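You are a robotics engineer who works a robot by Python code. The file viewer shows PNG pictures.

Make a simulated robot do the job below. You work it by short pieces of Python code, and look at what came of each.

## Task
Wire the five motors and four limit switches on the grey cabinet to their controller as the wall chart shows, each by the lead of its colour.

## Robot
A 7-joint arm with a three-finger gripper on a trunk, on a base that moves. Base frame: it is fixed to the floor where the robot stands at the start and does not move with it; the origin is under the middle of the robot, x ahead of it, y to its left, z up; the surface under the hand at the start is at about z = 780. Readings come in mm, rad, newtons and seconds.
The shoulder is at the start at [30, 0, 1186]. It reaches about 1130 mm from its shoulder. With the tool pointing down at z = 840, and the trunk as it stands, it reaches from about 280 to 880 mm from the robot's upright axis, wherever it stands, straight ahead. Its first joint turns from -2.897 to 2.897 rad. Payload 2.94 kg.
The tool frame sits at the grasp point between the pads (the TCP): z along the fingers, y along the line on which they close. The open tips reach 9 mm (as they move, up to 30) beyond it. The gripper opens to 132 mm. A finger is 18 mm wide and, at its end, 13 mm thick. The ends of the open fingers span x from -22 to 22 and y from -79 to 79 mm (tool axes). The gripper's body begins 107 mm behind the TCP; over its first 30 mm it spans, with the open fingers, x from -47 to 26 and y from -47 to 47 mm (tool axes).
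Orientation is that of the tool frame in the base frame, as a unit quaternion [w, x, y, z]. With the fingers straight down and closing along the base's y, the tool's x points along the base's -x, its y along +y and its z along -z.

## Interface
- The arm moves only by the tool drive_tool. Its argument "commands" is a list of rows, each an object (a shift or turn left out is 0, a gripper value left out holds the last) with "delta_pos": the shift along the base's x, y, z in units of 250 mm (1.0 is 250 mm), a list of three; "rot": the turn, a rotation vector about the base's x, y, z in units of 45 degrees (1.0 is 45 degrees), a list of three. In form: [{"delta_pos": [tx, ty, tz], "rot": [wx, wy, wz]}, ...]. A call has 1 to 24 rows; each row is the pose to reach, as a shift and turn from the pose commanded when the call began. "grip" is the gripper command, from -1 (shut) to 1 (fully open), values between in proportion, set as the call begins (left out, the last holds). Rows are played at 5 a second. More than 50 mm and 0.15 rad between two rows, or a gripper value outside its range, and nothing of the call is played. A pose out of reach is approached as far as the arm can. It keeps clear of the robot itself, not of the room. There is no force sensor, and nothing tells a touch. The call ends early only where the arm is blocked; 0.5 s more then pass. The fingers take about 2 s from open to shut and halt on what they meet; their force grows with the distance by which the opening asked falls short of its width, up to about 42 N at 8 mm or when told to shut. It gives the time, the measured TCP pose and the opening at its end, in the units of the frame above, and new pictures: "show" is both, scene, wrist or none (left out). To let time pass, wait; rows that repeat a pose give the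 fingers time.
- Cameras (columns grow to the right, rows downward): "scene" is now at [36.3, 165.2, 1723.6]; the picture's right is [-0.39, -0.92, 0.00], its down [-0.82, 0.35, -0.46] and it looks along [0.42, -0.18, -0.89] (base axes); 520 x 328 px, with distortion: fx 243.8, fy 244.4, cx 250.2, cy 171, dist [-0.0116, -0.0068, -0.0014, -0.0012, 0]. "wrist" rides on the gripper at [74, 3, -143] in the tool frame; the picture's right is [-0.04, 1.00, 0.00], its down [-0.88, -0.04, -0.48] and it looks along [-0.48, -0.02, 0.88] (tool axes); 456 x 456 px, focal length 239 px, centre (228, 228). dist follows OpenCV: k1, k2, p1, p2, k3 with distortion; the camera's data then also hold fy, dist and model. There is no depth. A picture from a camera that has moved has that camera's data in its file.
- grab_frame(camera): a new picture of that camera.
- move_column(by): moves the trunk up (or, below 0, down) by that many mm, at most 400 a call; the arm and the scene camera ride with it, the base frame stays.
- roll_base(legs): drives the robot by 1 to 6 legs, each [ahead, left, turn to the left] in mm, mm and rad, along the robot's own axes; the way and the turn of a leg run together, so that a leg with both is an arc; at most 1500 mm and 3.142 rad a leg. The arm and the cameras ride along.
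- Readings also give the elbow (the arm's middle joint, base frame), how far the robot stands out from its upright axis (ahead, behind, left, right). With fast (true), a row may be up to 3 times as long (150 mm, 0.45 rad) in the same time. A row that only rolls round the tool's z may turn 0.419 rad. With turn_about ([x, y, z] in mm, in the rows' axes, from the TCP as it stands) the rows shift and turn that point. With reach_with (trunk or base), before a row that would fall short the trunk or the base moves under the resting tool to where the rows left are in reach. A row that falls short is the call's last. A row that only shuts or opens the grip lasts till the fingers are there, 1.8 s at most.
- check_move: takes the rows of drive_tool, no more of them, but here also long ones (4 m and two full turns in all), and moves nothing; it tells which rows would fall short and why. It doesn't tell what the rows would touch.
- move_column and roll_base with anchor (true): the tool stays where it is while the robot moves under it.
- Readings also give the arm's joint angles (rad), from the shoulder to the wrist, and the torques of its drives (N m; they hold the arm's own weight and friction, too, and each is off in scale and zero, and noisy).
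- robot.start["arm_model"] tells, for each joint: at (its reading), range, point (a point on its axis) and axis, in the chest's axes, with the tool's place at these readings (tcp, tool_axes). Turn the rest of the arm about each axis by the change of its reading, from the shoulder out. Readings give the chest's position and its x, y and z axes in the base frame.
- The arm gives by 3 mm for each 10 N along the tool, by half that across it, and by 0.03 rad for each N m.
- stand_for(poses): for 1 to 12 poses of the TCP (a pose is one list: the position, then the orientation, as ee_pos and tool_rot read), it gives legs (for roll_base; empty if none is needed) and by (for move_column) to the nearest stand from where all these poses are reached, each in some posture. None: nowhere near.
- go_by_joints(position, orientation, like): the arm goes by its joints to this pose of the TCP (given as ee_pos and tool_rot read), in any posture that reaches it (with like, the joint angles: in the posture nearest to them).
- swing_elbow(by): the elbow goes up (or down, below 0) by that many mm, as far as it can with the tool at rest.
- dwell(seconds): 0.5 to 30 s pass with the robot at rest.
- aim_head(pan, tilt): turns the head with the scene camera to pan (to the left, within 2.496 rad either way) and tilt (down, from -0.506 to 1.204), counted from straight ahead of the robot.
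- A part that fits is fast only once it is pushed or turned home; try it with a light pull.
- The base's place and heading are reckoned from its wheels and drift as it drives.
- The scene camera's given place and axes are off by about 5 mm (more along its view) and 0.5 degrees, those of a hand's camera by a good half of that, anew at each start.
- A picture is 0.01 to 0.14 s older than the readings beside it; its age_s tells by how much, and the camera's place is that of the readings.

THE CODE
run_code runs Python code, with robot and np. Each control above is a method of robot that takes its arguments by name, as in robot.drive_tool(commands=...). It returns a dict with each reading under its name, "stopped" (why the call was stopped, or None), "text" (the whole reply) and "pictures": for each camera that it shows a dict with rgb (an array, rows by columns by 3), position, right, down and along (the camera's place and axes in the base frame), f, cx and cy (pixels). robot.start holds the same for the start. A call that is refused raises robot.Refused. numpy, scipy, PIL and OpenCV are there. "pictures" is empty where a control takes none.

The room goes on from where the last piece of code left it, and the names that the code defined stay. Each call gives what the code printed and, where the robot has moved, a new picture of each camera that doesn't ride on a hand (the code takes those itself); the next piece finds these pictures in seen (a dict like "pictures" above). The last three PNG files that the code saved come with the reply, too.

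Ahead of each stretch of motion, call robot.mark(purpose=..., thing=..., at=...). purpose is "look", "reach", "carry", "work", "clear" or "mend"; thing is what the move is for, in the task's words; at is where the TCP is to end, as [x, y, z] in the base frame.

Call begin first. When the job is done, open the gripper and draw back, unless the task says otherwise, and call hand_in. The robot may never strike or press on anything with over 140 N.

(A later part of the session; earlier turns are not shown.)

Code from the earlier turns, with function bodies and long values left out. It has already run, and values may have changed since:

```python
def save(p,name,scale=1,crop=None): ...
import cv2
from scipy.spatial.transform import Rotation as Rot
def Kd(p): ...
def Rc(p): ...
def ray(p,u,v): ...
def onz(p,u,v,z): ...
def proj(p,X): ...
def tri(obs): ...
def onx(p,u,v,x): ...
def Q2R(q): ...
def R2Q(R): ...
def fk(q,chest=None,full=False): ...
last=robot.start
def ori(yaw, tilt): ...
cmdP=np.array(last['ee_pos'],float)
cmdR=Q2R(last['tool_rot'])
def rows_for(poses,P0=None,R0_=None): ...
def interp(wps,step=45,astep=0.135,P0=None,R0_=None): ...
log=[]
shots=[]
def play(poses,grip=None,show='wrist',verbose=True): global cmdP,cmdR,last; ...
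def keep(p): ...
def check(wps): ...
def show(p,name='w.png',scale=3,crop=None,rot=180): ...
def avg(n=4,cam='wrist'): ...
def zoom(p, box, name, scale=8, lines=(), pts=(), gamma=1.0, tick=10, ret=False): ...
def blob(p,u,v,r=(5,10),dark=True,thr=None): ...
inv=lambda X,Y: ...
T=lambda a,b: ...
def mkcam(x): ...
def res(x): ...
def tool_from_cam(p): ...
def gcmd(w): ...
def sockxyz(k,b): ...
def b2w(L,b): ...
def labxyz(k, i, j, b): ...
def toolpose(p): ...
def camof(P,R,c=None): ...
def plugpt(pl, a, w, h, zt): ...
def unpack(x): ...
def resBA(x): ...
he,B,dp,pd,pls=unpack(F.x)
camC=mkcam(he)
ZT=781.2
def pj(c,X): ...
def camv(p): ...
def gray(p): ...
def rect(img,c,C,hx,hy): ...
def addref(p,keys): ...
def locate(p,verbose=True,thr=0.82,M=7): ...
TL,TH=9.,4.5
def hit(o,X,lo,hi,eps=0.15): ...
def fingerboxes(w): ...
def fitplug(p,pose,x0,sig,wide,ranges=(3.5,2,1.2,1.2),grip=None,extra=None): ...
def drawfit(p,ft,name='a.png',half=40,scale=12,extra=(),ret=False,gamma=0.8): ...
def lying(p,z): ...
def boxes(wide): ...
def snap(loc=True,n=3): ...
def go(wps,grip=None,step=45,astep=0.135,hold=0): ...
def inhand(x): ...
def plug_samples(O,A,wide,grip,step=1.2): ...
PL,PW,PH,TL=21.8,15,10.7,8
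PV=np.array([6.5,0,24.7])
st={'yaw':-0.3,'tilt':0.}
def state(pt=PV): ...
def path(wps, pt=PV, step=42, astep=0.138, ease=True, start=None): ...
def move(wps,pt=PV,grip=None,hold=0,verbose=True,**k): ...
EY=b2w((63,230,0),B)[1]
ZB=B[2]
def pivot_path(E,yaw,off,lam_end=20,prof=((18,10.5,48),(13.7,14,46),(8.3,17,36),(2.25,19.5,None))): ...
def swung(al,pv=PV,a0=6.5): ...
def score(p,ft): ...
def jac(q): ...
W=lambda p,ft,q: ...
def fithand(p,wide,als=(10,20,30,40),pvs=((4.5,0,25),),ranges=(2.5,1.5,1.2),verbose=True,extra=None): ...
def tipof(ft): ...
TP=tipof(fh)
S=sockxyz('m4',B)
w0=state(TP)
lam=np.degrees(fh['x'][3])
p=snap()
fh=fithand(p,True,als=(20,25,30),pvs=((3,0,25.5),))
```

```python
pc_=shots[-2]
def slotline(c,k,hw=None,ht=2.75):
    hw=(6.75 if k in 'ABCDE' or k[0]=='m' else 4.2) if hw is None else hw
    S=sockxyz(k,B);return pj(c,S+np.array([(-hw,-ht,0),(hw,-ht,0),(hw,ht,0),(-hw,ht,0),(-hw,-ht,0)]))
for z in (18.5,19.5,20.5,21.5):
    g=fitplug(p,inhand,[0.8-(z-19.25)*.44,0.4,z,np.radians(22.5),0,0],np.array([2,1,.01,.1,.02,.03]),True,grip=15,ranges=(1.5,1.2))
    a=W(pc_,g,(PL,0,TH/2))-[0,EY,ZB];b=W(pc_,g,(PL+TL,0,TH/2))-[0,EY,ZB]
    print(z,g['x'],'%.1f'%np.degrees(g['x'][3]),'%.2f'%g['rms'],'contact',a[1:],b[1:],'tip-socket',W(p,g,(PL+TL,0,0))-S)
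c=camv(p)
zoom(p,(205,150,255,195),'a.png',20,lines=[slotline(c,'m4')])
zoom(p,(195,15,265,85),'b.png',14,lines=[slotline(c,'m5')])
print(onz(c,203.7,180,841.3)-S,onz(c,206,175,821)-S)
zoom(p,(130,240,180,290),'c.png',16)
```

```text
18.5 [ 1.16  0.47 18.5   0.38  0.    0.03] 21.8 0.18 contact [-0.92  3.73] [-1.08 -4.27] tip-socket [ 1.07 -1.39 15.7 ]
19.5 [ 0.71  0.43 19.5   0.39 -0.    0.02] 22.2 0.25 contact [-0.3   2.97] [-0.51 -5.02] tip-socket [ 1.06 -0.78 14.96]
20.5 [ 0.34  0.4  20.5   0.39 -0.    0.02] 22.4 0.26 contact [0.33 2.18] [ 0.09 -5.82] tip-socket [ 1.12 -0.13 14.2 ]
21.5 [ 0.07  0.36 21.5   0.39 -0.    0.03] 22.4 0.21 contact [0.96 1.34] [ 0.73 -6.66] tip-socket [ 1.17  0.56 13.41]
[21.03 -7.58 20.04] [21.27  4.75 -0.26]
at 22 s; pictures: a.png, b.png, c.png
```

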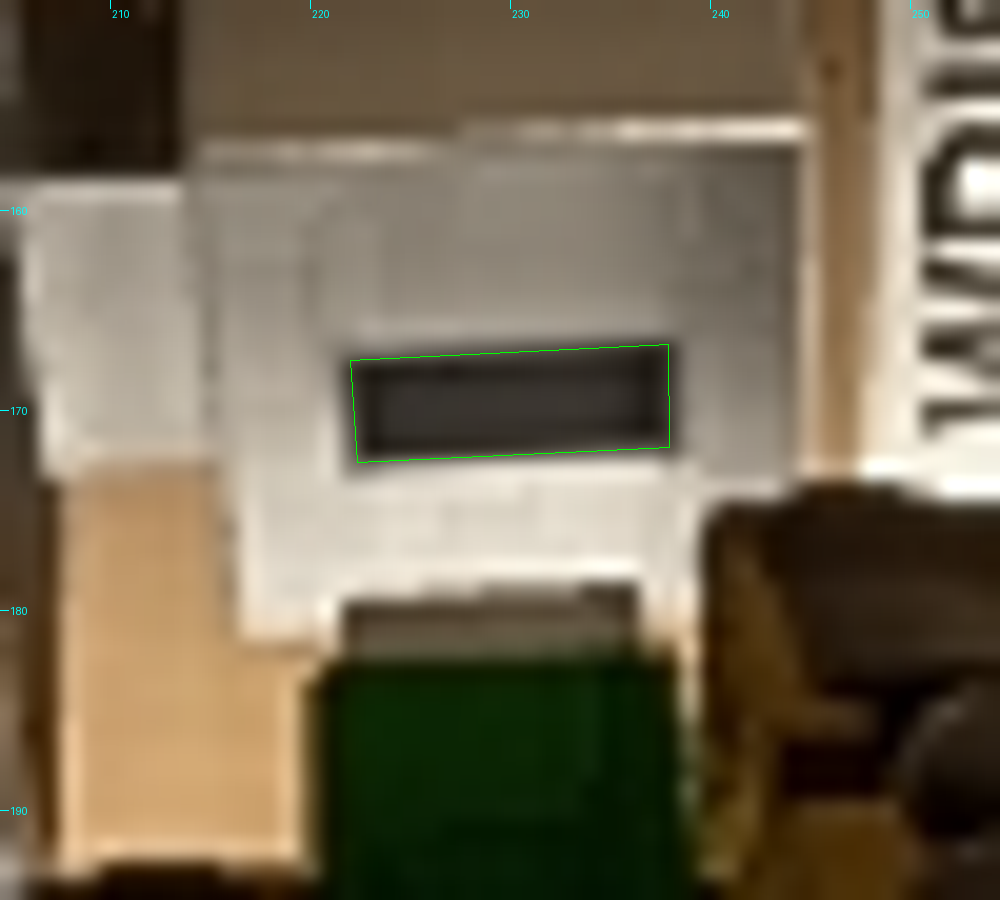

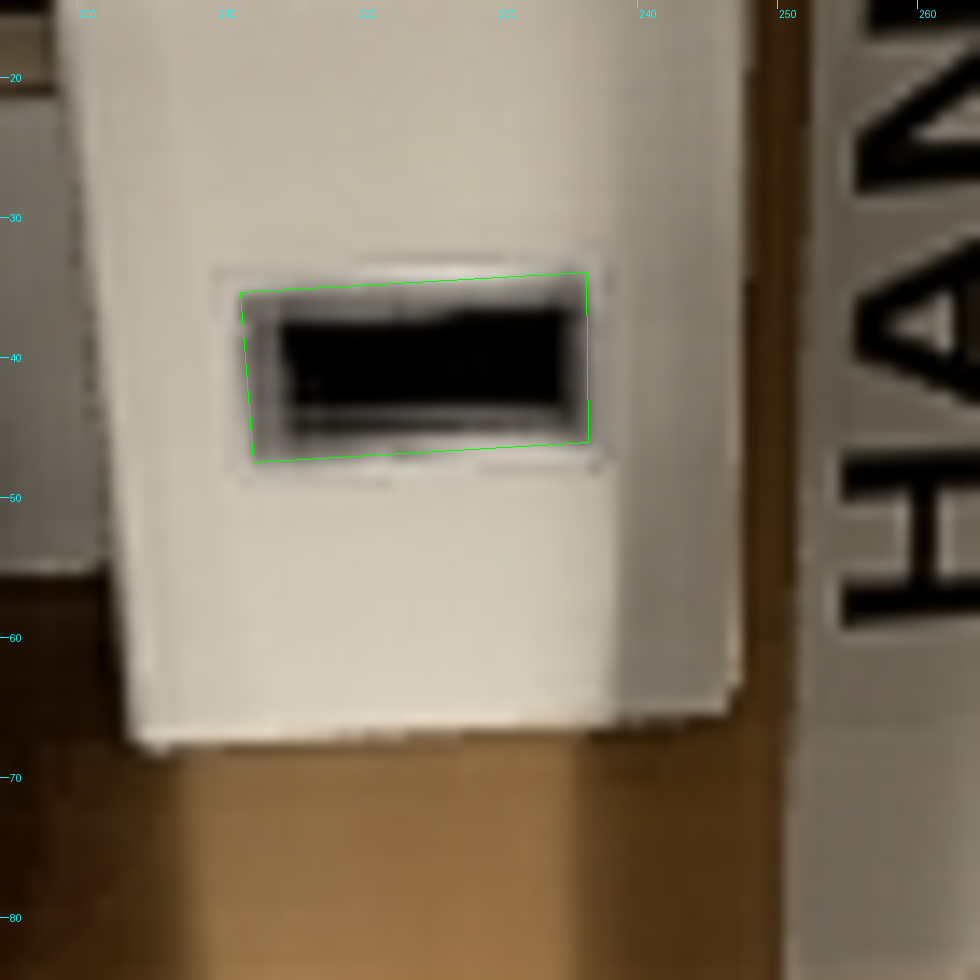

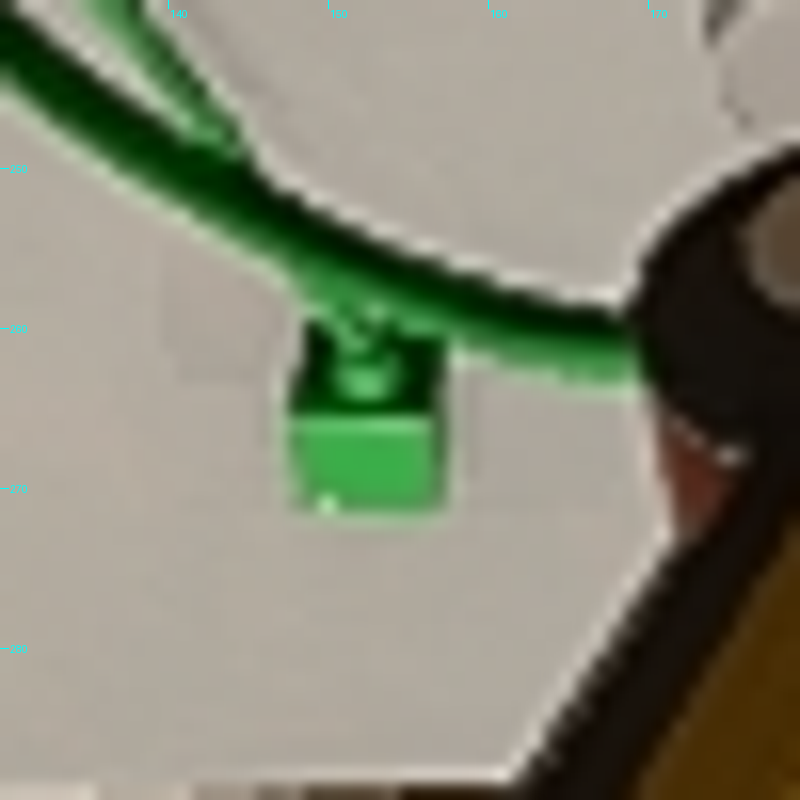

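```python
fh=fitplug(p,inhand,[0.5,0.4,20,np.radians(22.3),0,0],np.array([2,1,.01,.1,.02,.03]),True,grip=15,ranges=(1.5,1.2))
TP=tipof(fh)
def tiperr(p,fh,S): return W(p,fh,(PL+TL,0,0))-S
def plugaxes(p,fh):
    A=p['Rv'].as_matrix()@fh['A'];return 'axis tilt x,y deg',np.degrees(A[:2,0]),'w yaw',np.degrees(np.arctan(A[1,1]/A[0,1]))-np.degrees(B[3])
e=tiperr(p,fh,S);print(e,plugaxes(p,fh))
w0=state(TP)
move([np.r_[w0[:3]-e+[0,0,8],90.3,22.3],np.r_[w0[:3]-e+[0,0,2.5],90.3,22.3]],pt=TP,step=6)
p=snap()
def refit(p,fh,sz=.01):
    return fitplug(p,inhand,fh['x'],np.array([.6,.4,sz,.02,.01,.01]),fh['wide'],grip=15,ranges=(1.2,1.))
f2=refit(p,fh);print(f2['x'],'err',tiperr(p,fh,S),tiperr(p,f2,S),plugaxes(p,f2),last['joint torques'])
drawfit(p,fh,half=35,scale=14,extra=[slotline(camv(p),'m4')])
```

```text
[ 1.07 -0.42 14.58] ('axis tilt x,y deg', array([1.09, 2.2 ]), 'w yaw', np.float64(-0.303212143786067))
t 23.8 pos [546.6, -484.4, 872.1] err [-0.92 -1.54  2.66] rot err deg [0.29 0.   0.11] grip 15.1 q [0.85, 0.834, 0.7, 0.515, 0.26, 1.396, -2.513]
located n 19 med px 0.09 P [ 547.13 -483.53  871.87] vs read [ 0.86  0.7  -0.36] [ 0.04  0.13 -0.04] sd [0.13 0.12 0.31] vs cmd [-0.39 -0.68  2.43] [0.34 0.18 0.02]
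[ 0.54  0.52 20.    0.4   0.    0.02] err [0.06 1.3  2.16] [-0.05  0.88  2.16] ('axis tilt x,y deg', array([ 1.17, -0.4 ]), 'w yaw', np.float64(0.03736047601653805)) [-1.24, -40.02, -26.07, -11.05, 0.55, 0.92, -0.02]
at 24 s; pictures: scene, a.png
```

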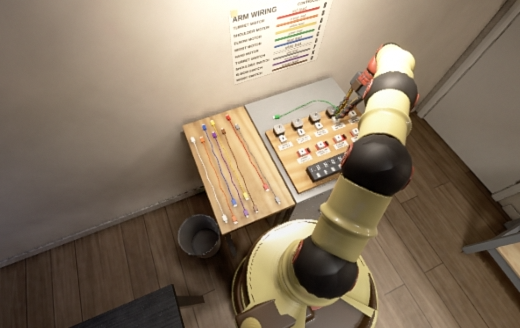

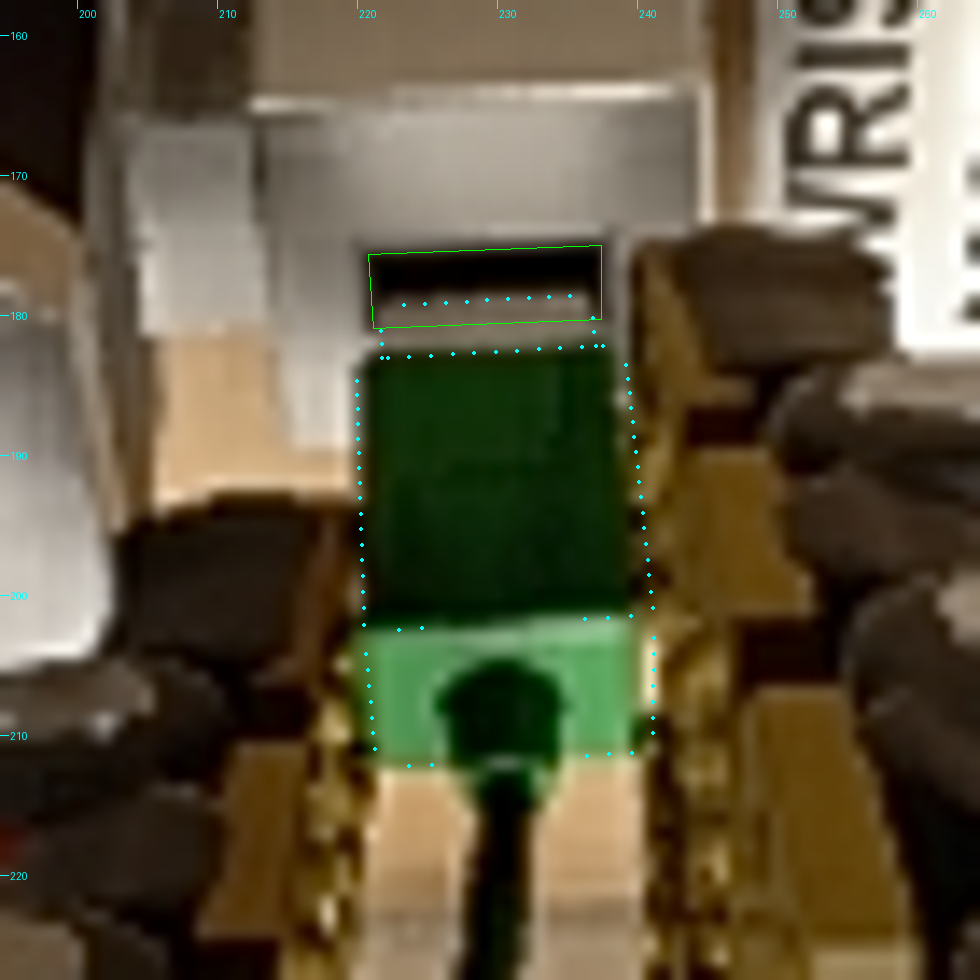

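```python
robot.mark(purpose='work',thing='green lead, push the plug into the wrist motor',at=[547,-485,861])
w0=state(TP)
move([w0+[0,-1.1,-0.5,0,0],w0+[0,-1.1,-5.5,0,0]],pt=TP,step=2,ease=False)
p=snap()
f2=refit(p,fh,.5);print(f2['x'],'err',tiperr(p,fh,S),tiperr(p,f2,S),plugaxes(p,f2),last['joint torques'])
drawfit(p,fh,half=35,scale=14,extra=[slotline(camv(p),'m4')])
```

```text
t 24.8 pos [546.8, -485.3, 867.4] err [-0.72 -1.34  3.46] rot err deg [ 0.37 -0.08  0.1 ] grip 15.1 q [0.852, 0.848, 0.695, 0.51, 0.26, 1.398, -2.515]
located n 18 med px 0.10 P [ 546.43 -484.37  869.21] vs read [0.04 0.64 0.5 ] [ 0.16  0.16 -0.01] sd [0.12 0.11 0.29] vs cmd [-1.09 -0.41  5.27] [0.51 0.15 0.03]
[ 0.75  0.54 19.81  0.41  0.    0.02] err [-0.61  0.61 -0.47] [-0.74 -0.2  -0.38] ('axis tilt x,y deg', array([ 1.21, -0.46]), 'w yaw', np.float64(0.20197889880570316)) [-1.21, -35.66, -24.45, -10.07, 0.05, 0.11, -0.08]
at 25 s; pictures: scene, a.png
```

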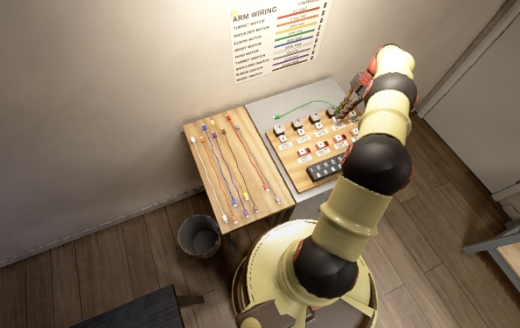

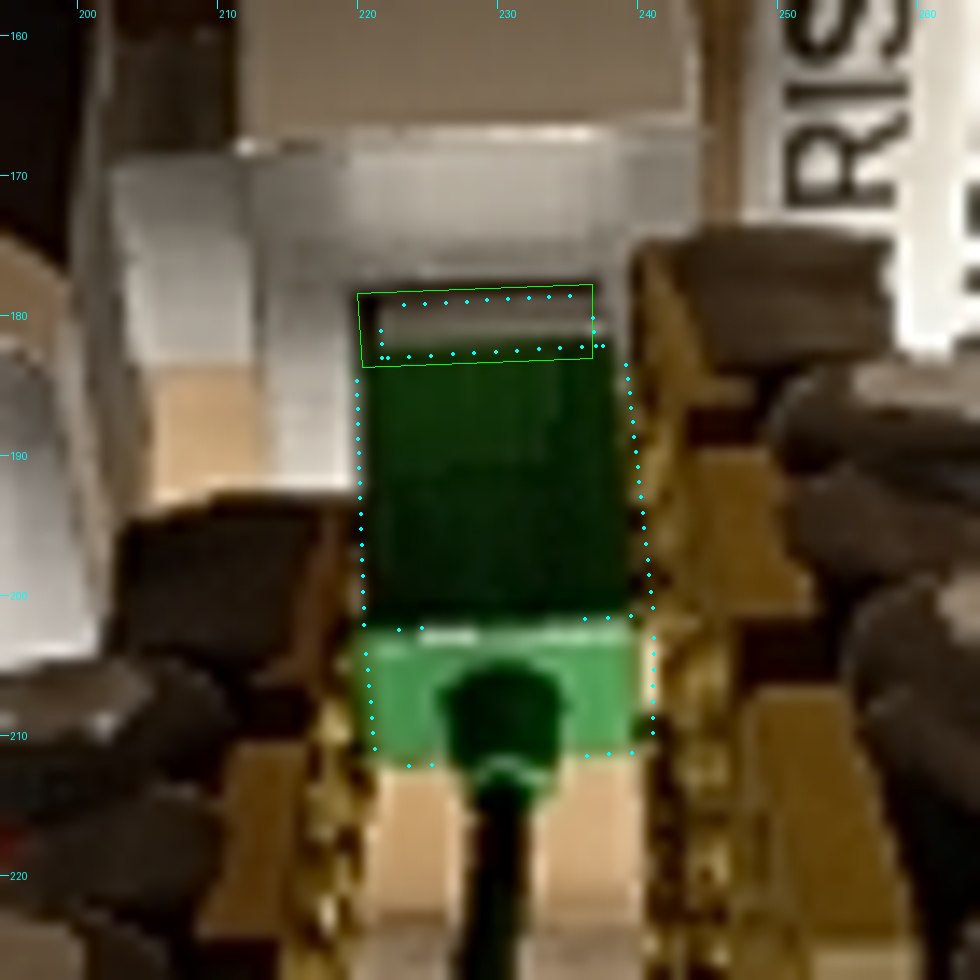

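```python
w0=state(TP)
move([w0+[0.5,-0.1,1.5,0,0],w0+[1.3,-0.2,1.2,0,0],w0+[1.3,-0.2,0,0,0]],pt=TP,step=1.2,ease=False)
p=snap()
f2=refit(p,fh,.5);print(f2['x'],'err',tiperr(p,fh,S),tiperr(p,f2,S),plugaxes(p,f2),last['joint torques'])
drawfit(p,fh,half=25,scale=20,extra=[slotline(camv(p),'m4')])
```

```text
t 25.7 pos [547.3, -485.5, 866.9] err [-1.52 -1.34  2.96] rot err deg [0.54 0.23 0.24] grip 15.1 q [0.85, 0.859, 0.686, 0.503, 0.26, 1.407, -2.512]
located n 17 med px 0.07 P [ 546.99 -484.35  868.58] vs read [-0.3   0.31  1.03] [-0.03  0.11 -0.14] sd [0.13 0.12 0.29] vs cmd [-1.83 -0.19  4.64] [0.52 0.35 0.05]
[ 0.71  0.53 19.92  0.41 -0.    0.03] err [-0.22  0.64 -1.11] [-0.29 -0.19 -1.11] ('axis tilt x,y deg', array([ 1.1 , -0.63]), 'w yaw', np.float64(0.2809734360002446)) [-0.23, -38.97, -25.55, -11.27, 0.26, -0.87, -0.02]
at 26 s; pictures: scene, a.png
```

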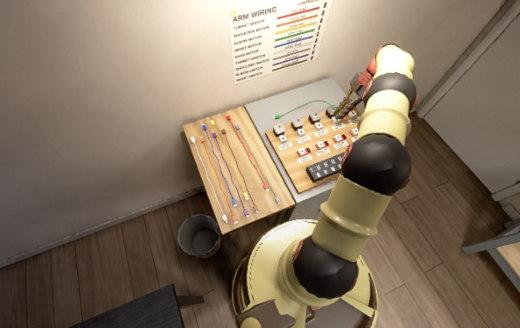

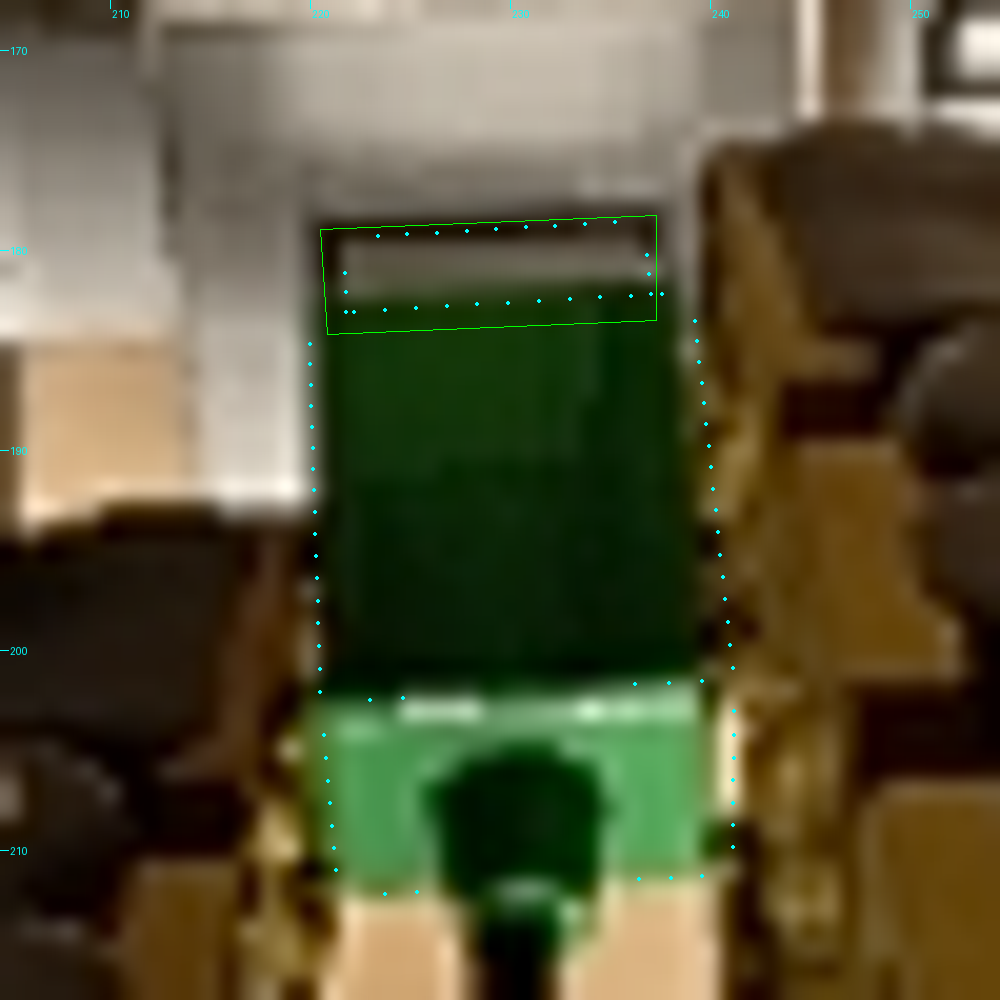

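```python
def force(tau0,pt=None):
    pt=TP if pt is None else pt
    J=jac(last['joint angles']);r=cmdR.apply(pt)/1000
    Jv=J[:3]+np.cross(J[3:].T,r).T
    d=np.array(last['joint torques'])-tau0;w=1/np.array([.8,1.5,1.2,.8,.3,.3,.2])
    return np.linalg.lstsq(Jv.T*w[:,None],-d*w,rcond=None)[0]
tau0=np.array(log[-3]['joint torques']);print('F on hand',force(tau0))
w0=state(TP)
move([w0+[0,0,-4,0,0]],pt=TP,step=1.5,ease=False)
p=snap()
f2=refit(p,fh,.5);print(f2['x'],'err',tiperr(p,fh,S),tiperr(p,f2,S),plugaxes(p,f2),last['joint torques'],'F',force(tau0))
drawfit(p,fh,half=35,scale=14,extra=[slotline(camv(p),'m4')])
```

```text
F on hand [-2.36  3.73  4.66]
t 26.5 pos [547.8, -486.9, 867.5] err [-1.02 -2.74  7.56] rot err deg [0.54 0.23 0.24] grip 15.1 q [0.85, 0.864, 0.682, 0.501, 0.26, 1.405, -2.512]
located n 19 med px 0.12 P [ 547.52 -484.48  867.17] vs read [0.47 1.56 0.41] [ 0.05  0.13 -0.12] sd [0.13 0.12 0.29] vs cmd [-1.29 -0.32  7.23] [0.56 0.32 0.04]
[ 0.68  0.52 19.94  0.38  0.    0.02] err [ 0.34  0.54 -2.51] [ 0.19  0.67 -2.5 ] ('axis tilt x,y deg', array([0.94, 1.17]), 'w yaw', np.float64(0.13011529029910515)) [-1.64, -34.05, -22.94, -10.14, 0.15, -1.0, -0.04] F [-2.89  2.36  9.56]
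at 26 s; pictures: scene, a.png
```

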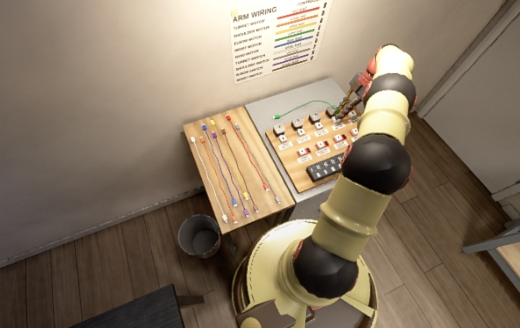

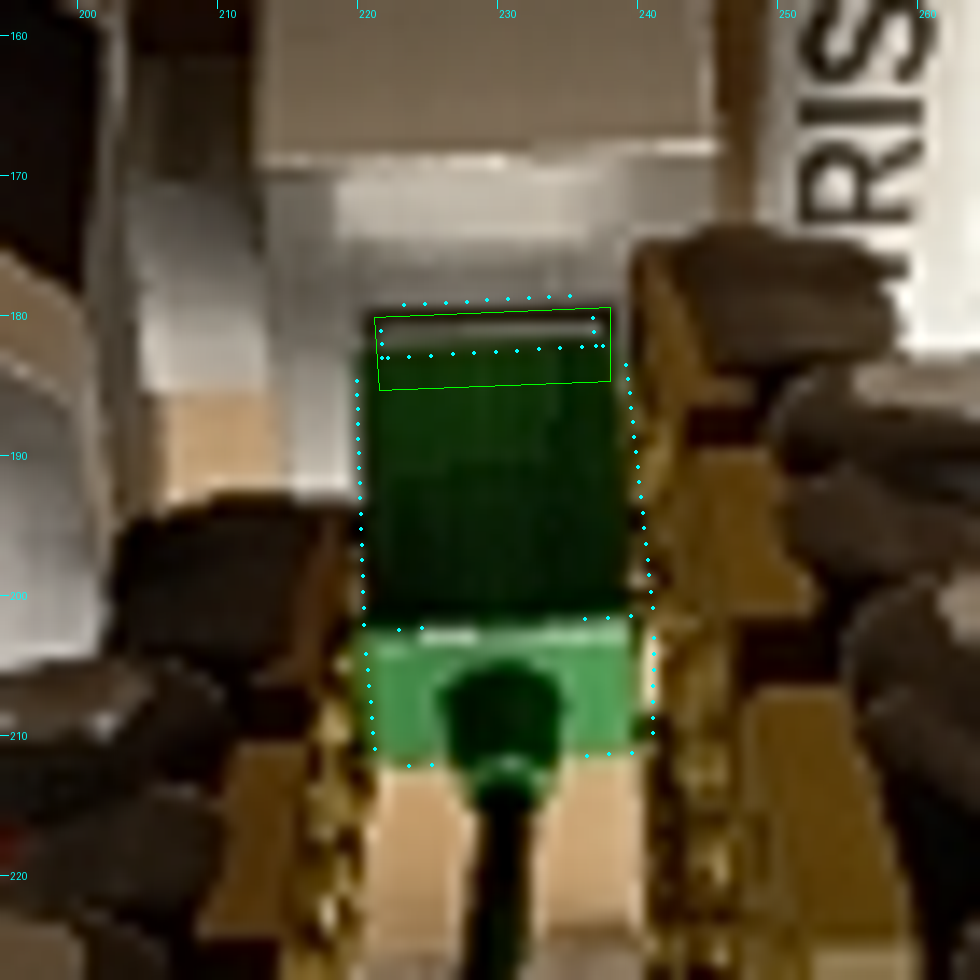

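```python
w0=state(TP)
move([w0+[0,0,-7,0,0]],pt=TP,step=2,ease=False)
p=snap()
f2=refit(p,fh,.5);print(f2['x'],'err',tiperr(p,fh,S),tiperr(p,f2,S),plugaxes(p,f2),last['joint torques'],'F',force(tau0))
drawfit(p,fh,half=35,scale=14,extra=[slotline(camv(p),'m4')])
```

```text
t 27.4 pos [546.9, -485.3, 862.4] err [-1.92 -1.14  9.46] rot err deg [0.78 0.15 0.22] grip 15.1 q [0.852, 0.878, 0.677, 0.496, 0.26, 1.405, -2.513]
located n 17 med px 0.07 P [ 547.41 -484.81  862.68] vs read [0.77 0.63 0.51] [ 0.    0.11 -0.14] sd [0.12 0.12 0.26] vs cmd [-1.4  -0.66  9.74] [0.68 0.26 0.04]
[ 0.76  0.56 19.89  0.4  -0.    0.02] err [ 0.28  0.3  -6.99] [-0.03 -0.35 -6.98] ('axis tilt x,y deg', array([ 0.77, -0.02]), 'w yaw', np.float64(0.22442078206177765)) [-1.16, -31.17, -20.42, -8.63, -0.07, -1.81, -0.05] F [-3.44  3.11 14.94]
at 27 s; pictures: scene, a.png
```

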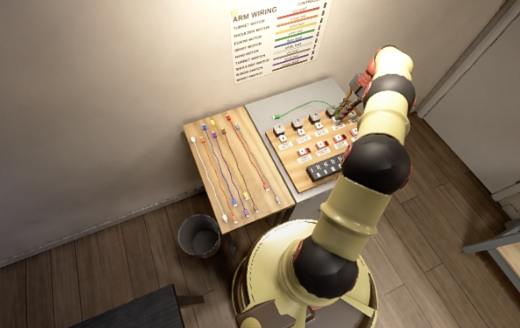

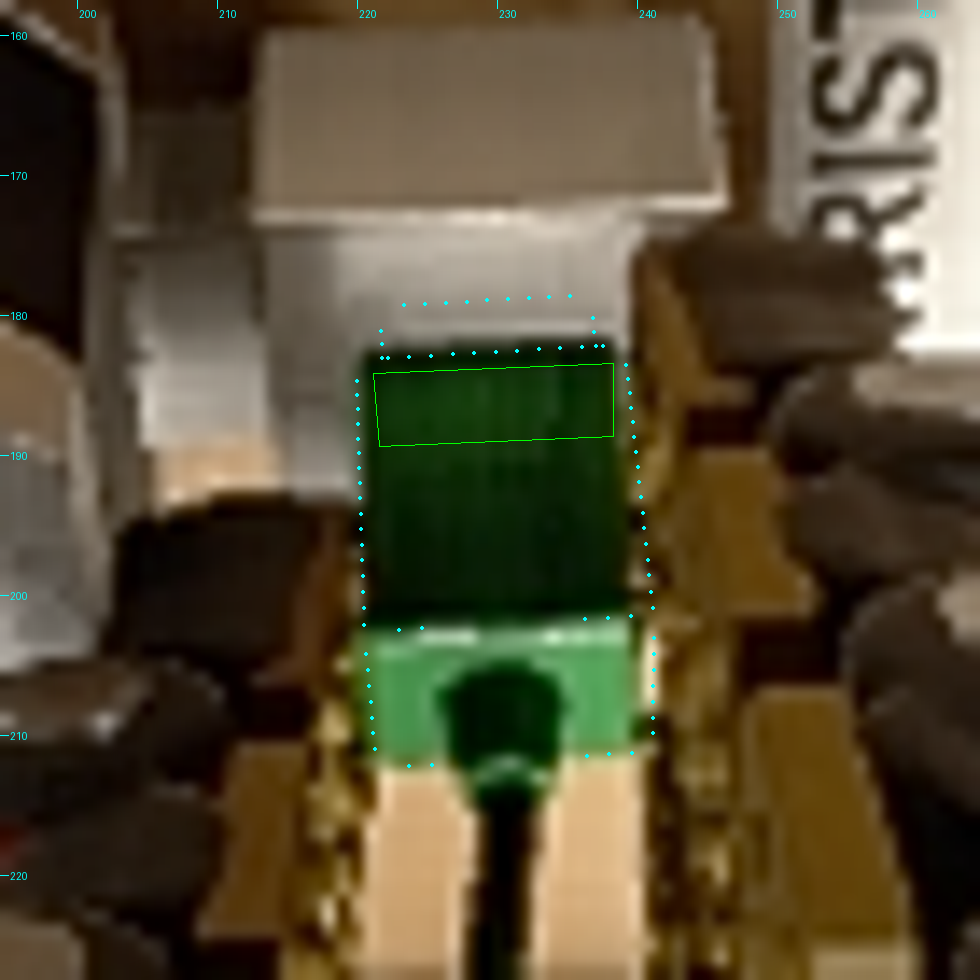

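```python
w0=state(TP)
move([w0+[0,0,-4,0,0]],pt=TP,step=2,ease=False)
p=snap()
f2=refit(p,fh,.5);print(f2['x'],'err',tiperr(p,fh,S),tiperr(p,f2,S),plugaxes(p,f2),last['joint torques'],'F',force(tau0))
drawfit(p,fh,half=35,scale=14,extra=[slotline(camv(p),'m4')])
```

```text
t 28.2 pos [546.9, -485.6, 862.2] err [-1.92 -1.44 13.26] rot err deg [0.88 0.08 0.13] grip 15.1 q [0.852, 0.888, 0.668, 0.49, 0.264, 1.41, -2.515]
located n 17 med px 0.11 P [ 547.48 -485.01  862.5 ] vs read [0.75 0.57 0.13] [ 0.05  0.13 -0.04] sd [0.11 0.12 0.26] vs cmd [-1.34 -0.86 13.56] [0.87 0.21 0.09]
[ 0.72  0.58 19.95  0.4  -0.    0.02] err [ 0.38  0.27 -7.14] [ 0.13 -0.37 -7.17] ('axis tilt x,y deg', array([0.98, 0.08]), 'w yaw', np.float64(0.3631130479916721)) [-0.11, -25.87, -16.94, -6.89, -0.72, -2.96, -0.12] F [-3.77  4.79 22.81]
at 28 s; pictures: scene, a.png
```

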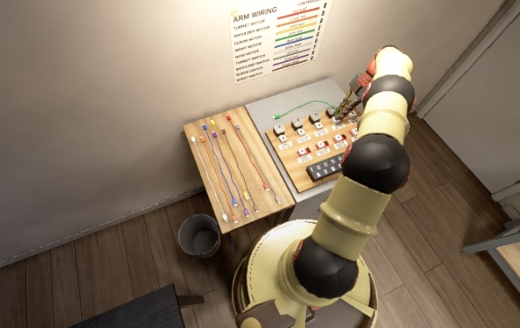

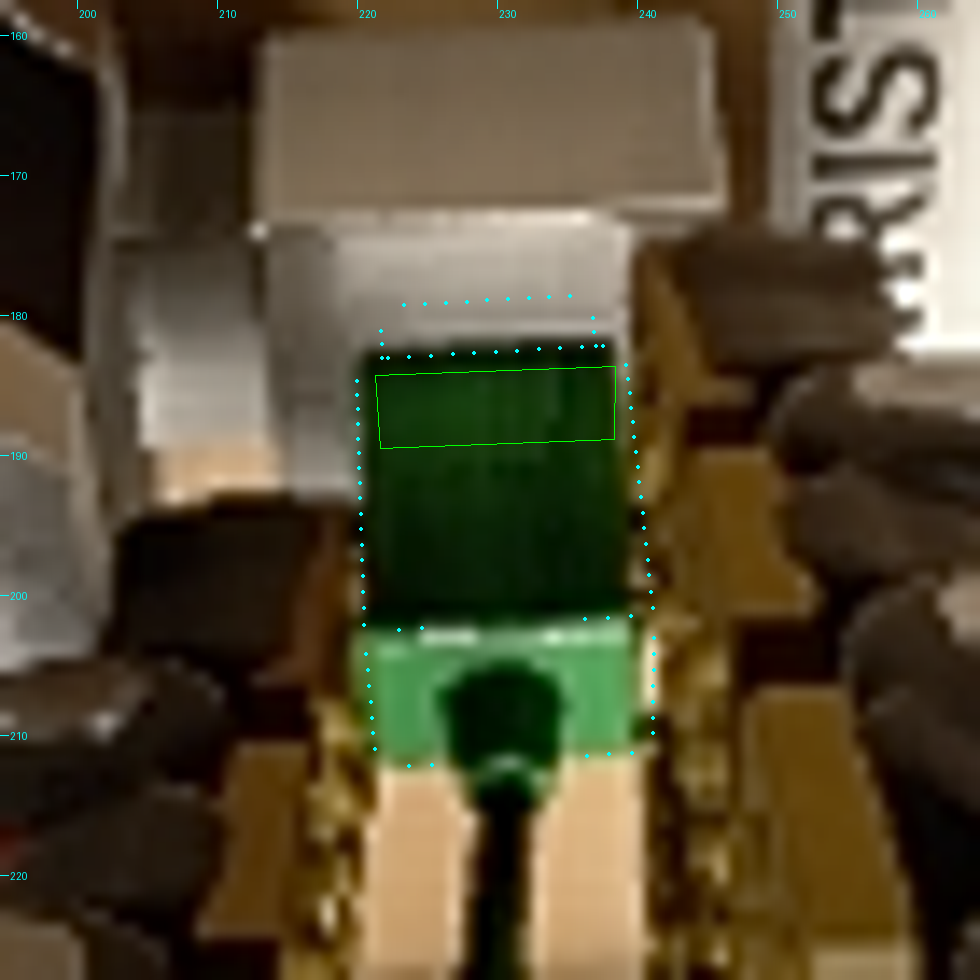

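```python
w0=state(TP)
move([w0+[0,0,14,0,0]],pt=TP,step=6,ease=False)
p=snap()
f2=refit(p,fh,.5);print(f2['x'],'err',tiperr(p,fh,S),tiperr(p,f2,S),plugaxes(p,f2),last['joint torques'],'F',force(tau0))
drawfit(p,fh,half=35,scale=14,extra=[slotline(camv(p),'m4')])
sc=seen['scene'];print(onz(sc,276,117.5,787),onz(p if False else camv(p),152.5,266,792))
```

```text
t 29.0 pos [547.0, -485.4, 862.4] err [-1.82 -1.24 -0.54] rot err deg [0.54 0.1  0.05] grip 15.1 q [0.852, 0.86, 0.688, 0.51, 0.26, 1.395, -2.515]
located n 16 med px 0.11 P [ 547.64 -485.06  862.65] vs read [0.76 0.76 0.02] [ 0.17  0.12 -0.01] sd [0.11 0.12 0.26] vs cmd [-1.18 -0.9  -0.29] [0.67 0.26 0.01]
[ 0.64  0.55 19.83  0.4   0.    0.02] err [ 0.51  0.05 -7.02] [ 0.17 -0.5  -6.91] ('axis tilt x,y deg', array([ 0.7 , -0.01]), 'w yaw', np.float64(0.1288850202786194)) [-1.76, -41.2, -28.58, -12.06, 0.61, 1.4, -0.05] F [ 0.25 -0.33 -3.46]
[ 682.43 -246.03  787.  ] [ 662.83 -306.26  792.  ]
at 29 s; pictures: scene, a.png
```

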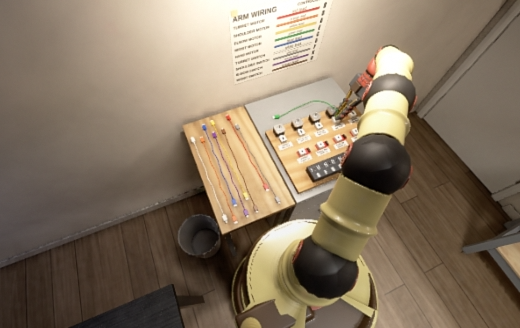

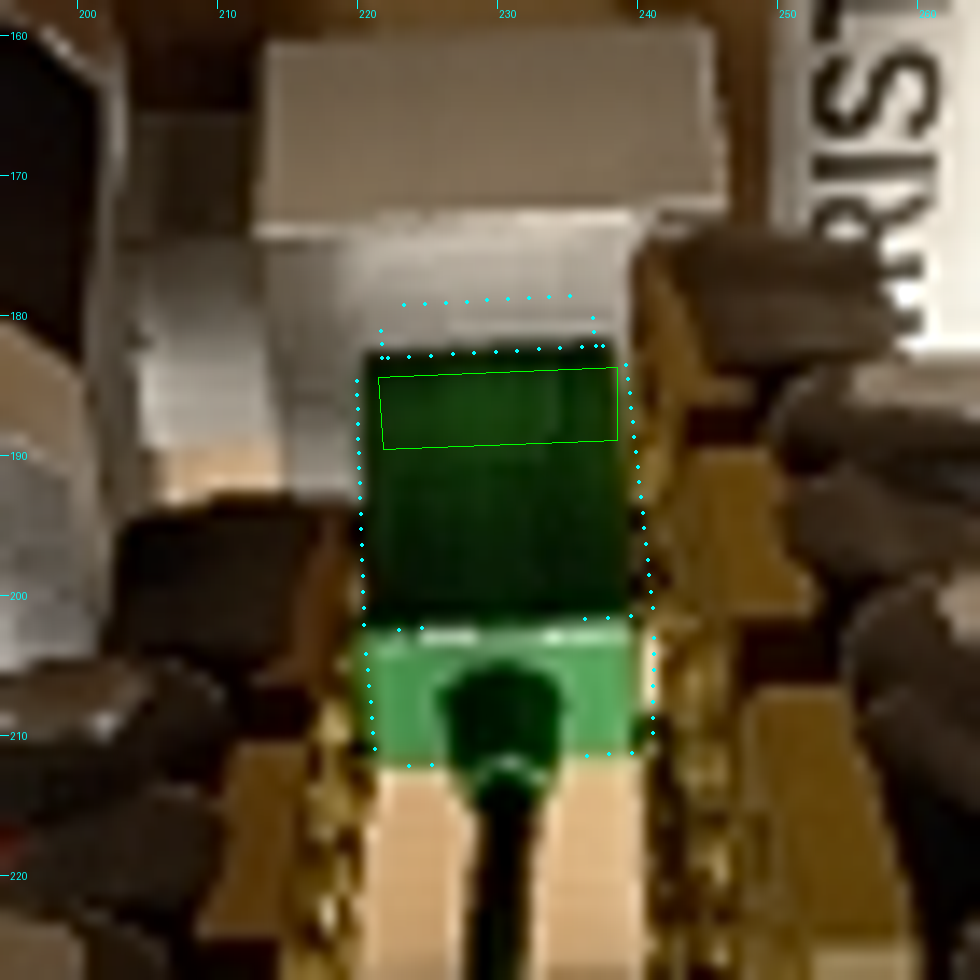

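```python
sc=avg(4,'scene');print({k:v for k,v in sc.items() if k!='rgb'})
pts=[proj(sc,sockxyz(k,B))[0] for k in ['m1','m2','m3','s1','s2','A','F']]
zoom(sc,(240,80,370,170),'a.png',11,pts=pts)
zoom(p,(90,200,190,300),'b.png',10)
```

```text
{'position': array([  38.1,  158.2, 1699.7]), 'right': array([-0.39, -0.92, -0.  ]), 'down': array([-0.82,  0.35, -0.46]), 'along': array([ 0.42, -0.18, -0.89]), 'f': 243.8, 'cx': 250.2, 'cy': 171.0, 'fy': 244.4, 'dist': array([-0.01, -0.01, -0.  , -0.  ,  0.  ]), 'model': 'radial', 'age_s': 0.093}
at 29 s; pictures: a.png, b.png
```

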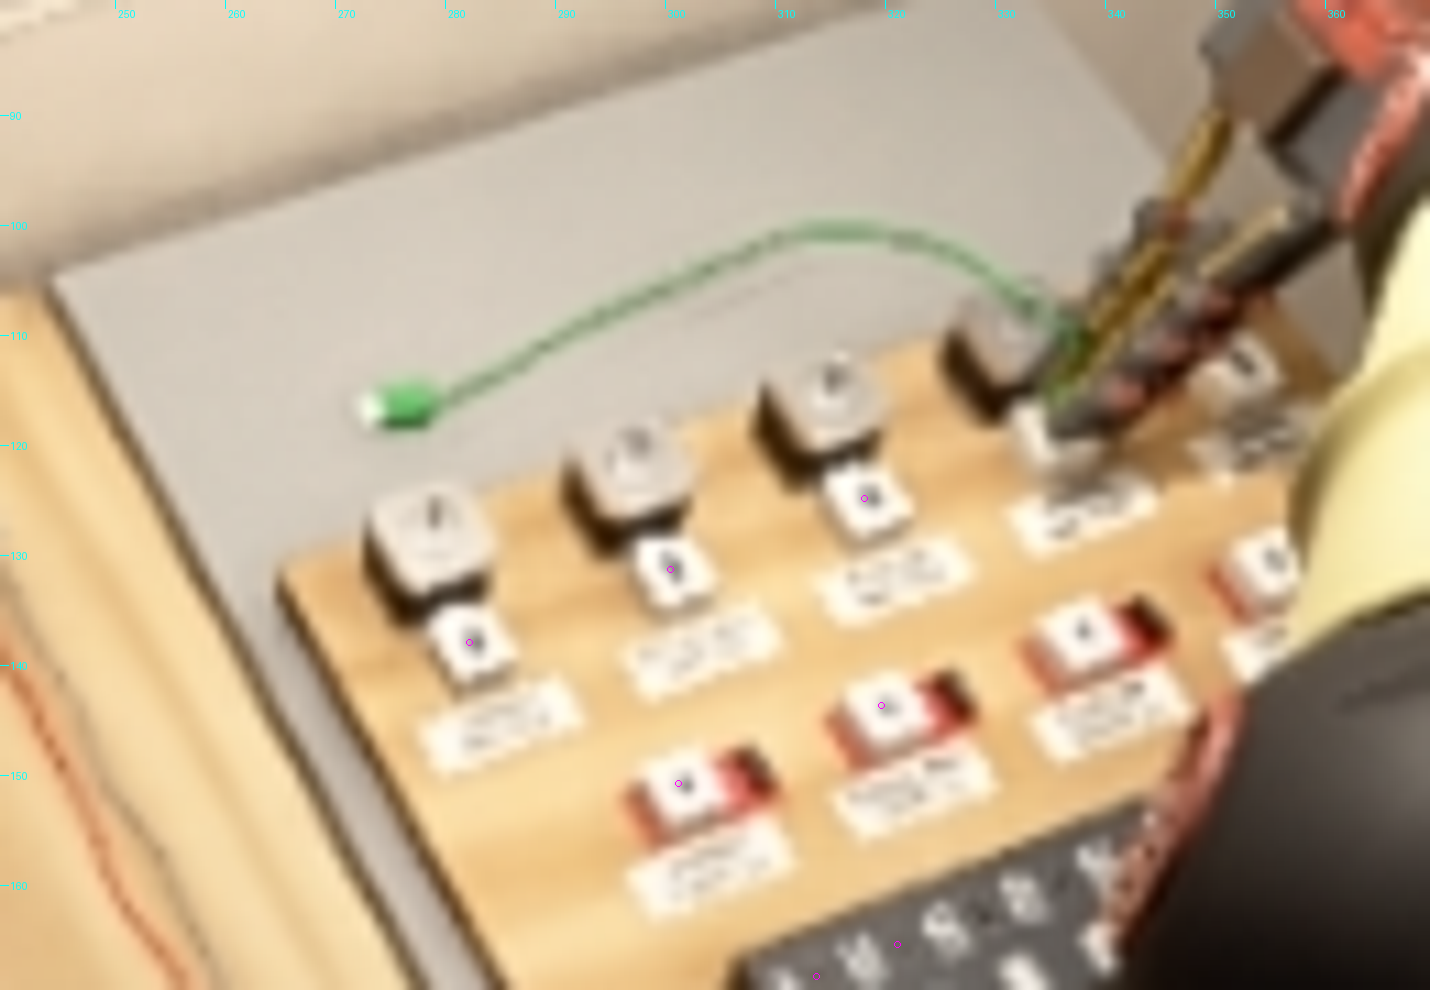

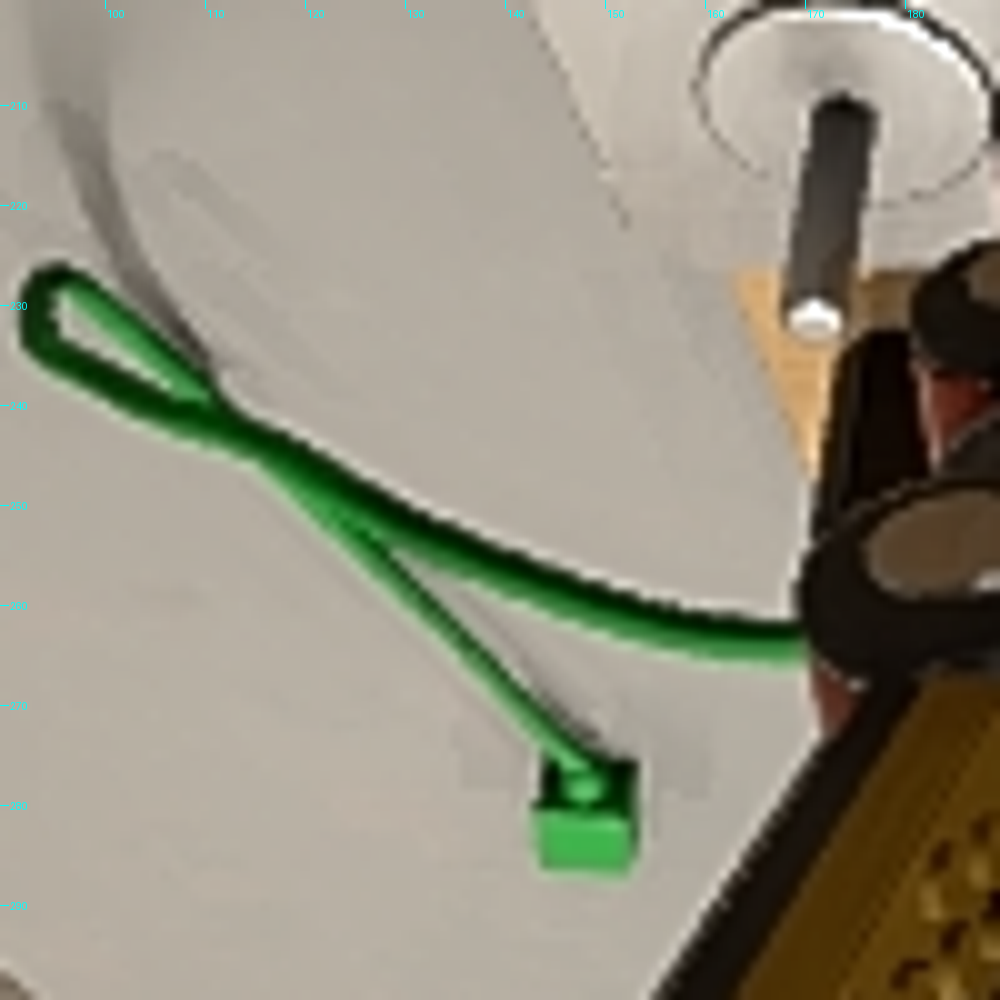

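```python
def play(poses,grip=None,show=None,verbose=True,fast=False):
    global cmdP,cmdR,last
    r=None;n=len(poses);m=int(np.ceil(n/24));sz=int(np.ceil(n/m))
    for i in range(0,n,sz):
        ch=poses[i:i+sz];kw={}
        if grip is not None and i==0: kw['grip']=grip
        if fast: kw['fast']=True
        r=robot.drive_tool(commands=rows_for(ch),**kw)
        last=r;cmdP,cmdR=np.array(ch[-1][0],float),ch[-1][1]
        log.append({k:v for k,v in r.items() if k!='pictures'})
        if r['stopped']:
            print('STOPPED',r['text']);raise RuntimeError('stopped')
    if verbose:
        print('t',r['time'],'pos',r['ee_pos'],'err',np.array(r['ee_pos'])-cmdP,'rot',np.degrees((Q2R(r['tool_rot'])*cmdR.inv()).as_rotvec()),'grip',r['grip_width'],'q',r['joint angles'],'trunk',r['trunk travel left (down, up)'][0])
    return r
def move(wps,pt=PV,grip=None,hold=0,verbose=True,fast=False,**k):
    ps_,w=path(wps,pt,**k)
    if fast or len(ps_)>24:
        pass
    r=play(ps_+[ps_[-1]]*hold,grip=grip,verbose=verbose,fast=fast);st['yaw'],st['tilt']=w[3],w[4];return r
def chk(wps,pt=PV,**k):
    ps_,w=path(wps,pt,**k);idx=np.unique(np.linspace(0,len(ps_)-1,min(24,len(ps_))).round().astype(int))
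    r=robot.check_move(commands=rows_for([ps_[i] for i in idx]));print(len(ps_),'rows:',r['text']);return 'every row' in r['text']
FT=np.array([0,0,30.])
a=onz(sc,279,116.5,787);b=onz(sc,273,116.6,787);print(a,b,np.degrees(np.arctan2(*(b-a)[1::-1])))
w0=state(FT)
wp=[w0+[-1,-8,55,0,-4],(600,-400,915,30,6),(676,-275,880,-90,0),(680,-262,ZT+40,-110,0)]
chk(wp,FT,step=60,astep=0.26)
robot.mark(purpose='clear',thing='green plug in the wrist motor',at=list(cmdP+[0,0,55]))
move([w0+[-.5,0,-2,0,0]],pt=FT,grip=gcmd(19.5),hold=2)
print(last['grip_width'])
w0=state(FT)
move([w0+[-1,-1,12,0,0],w0+[-2,-8,45,0,-3]],pt=FT,step=20)
p=snap();show(p)
```

```text
[ 682.37 -262.52  787.  ] [ 692.98 -236.02  787.  ] 68.17869055542782
16 rows: would fall short: row 14, 15, 16 (row 14: joint 4, 7 at its end (1 is at the shoulder); short by 5.0 mm and 2.199 rad; another posture of the arm reaches the last pose; with reach_with the robot looks for a place from which the rows are in reach)
t 29.9 pos [546.6, -485.5, 862.8] err [-1.72 -1.34  1.86] rot [0.29 0.32 0.18] grip 19.3 q [0.85, 0.857, 0.689, 0.511, 0.258, 1.391, -2.513] trunk -226.0
19.3
t 31.2 pos [544.7, -491.4, 908.8] err [-1.61 -0.71  2.3 ] rot [ 0.24 -0.05  0.02] grip 19.3 q [0.848, 0.756, 0.705, 0.559, 0.229, 1.384, -2.498] trunk -226.0
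located n 26 med px 0.07 P [ 545.31 -491.31  909.41] vs read [0.56 0.03 0.66] [ 0.07  0.1  -0.06] sd [0.15 0.14 0.28] vs cmd [-1.   -0.62  2.91] [ 0.3   0.08 -0.1 ]
at 31 s; pictures: scene, w.png
```

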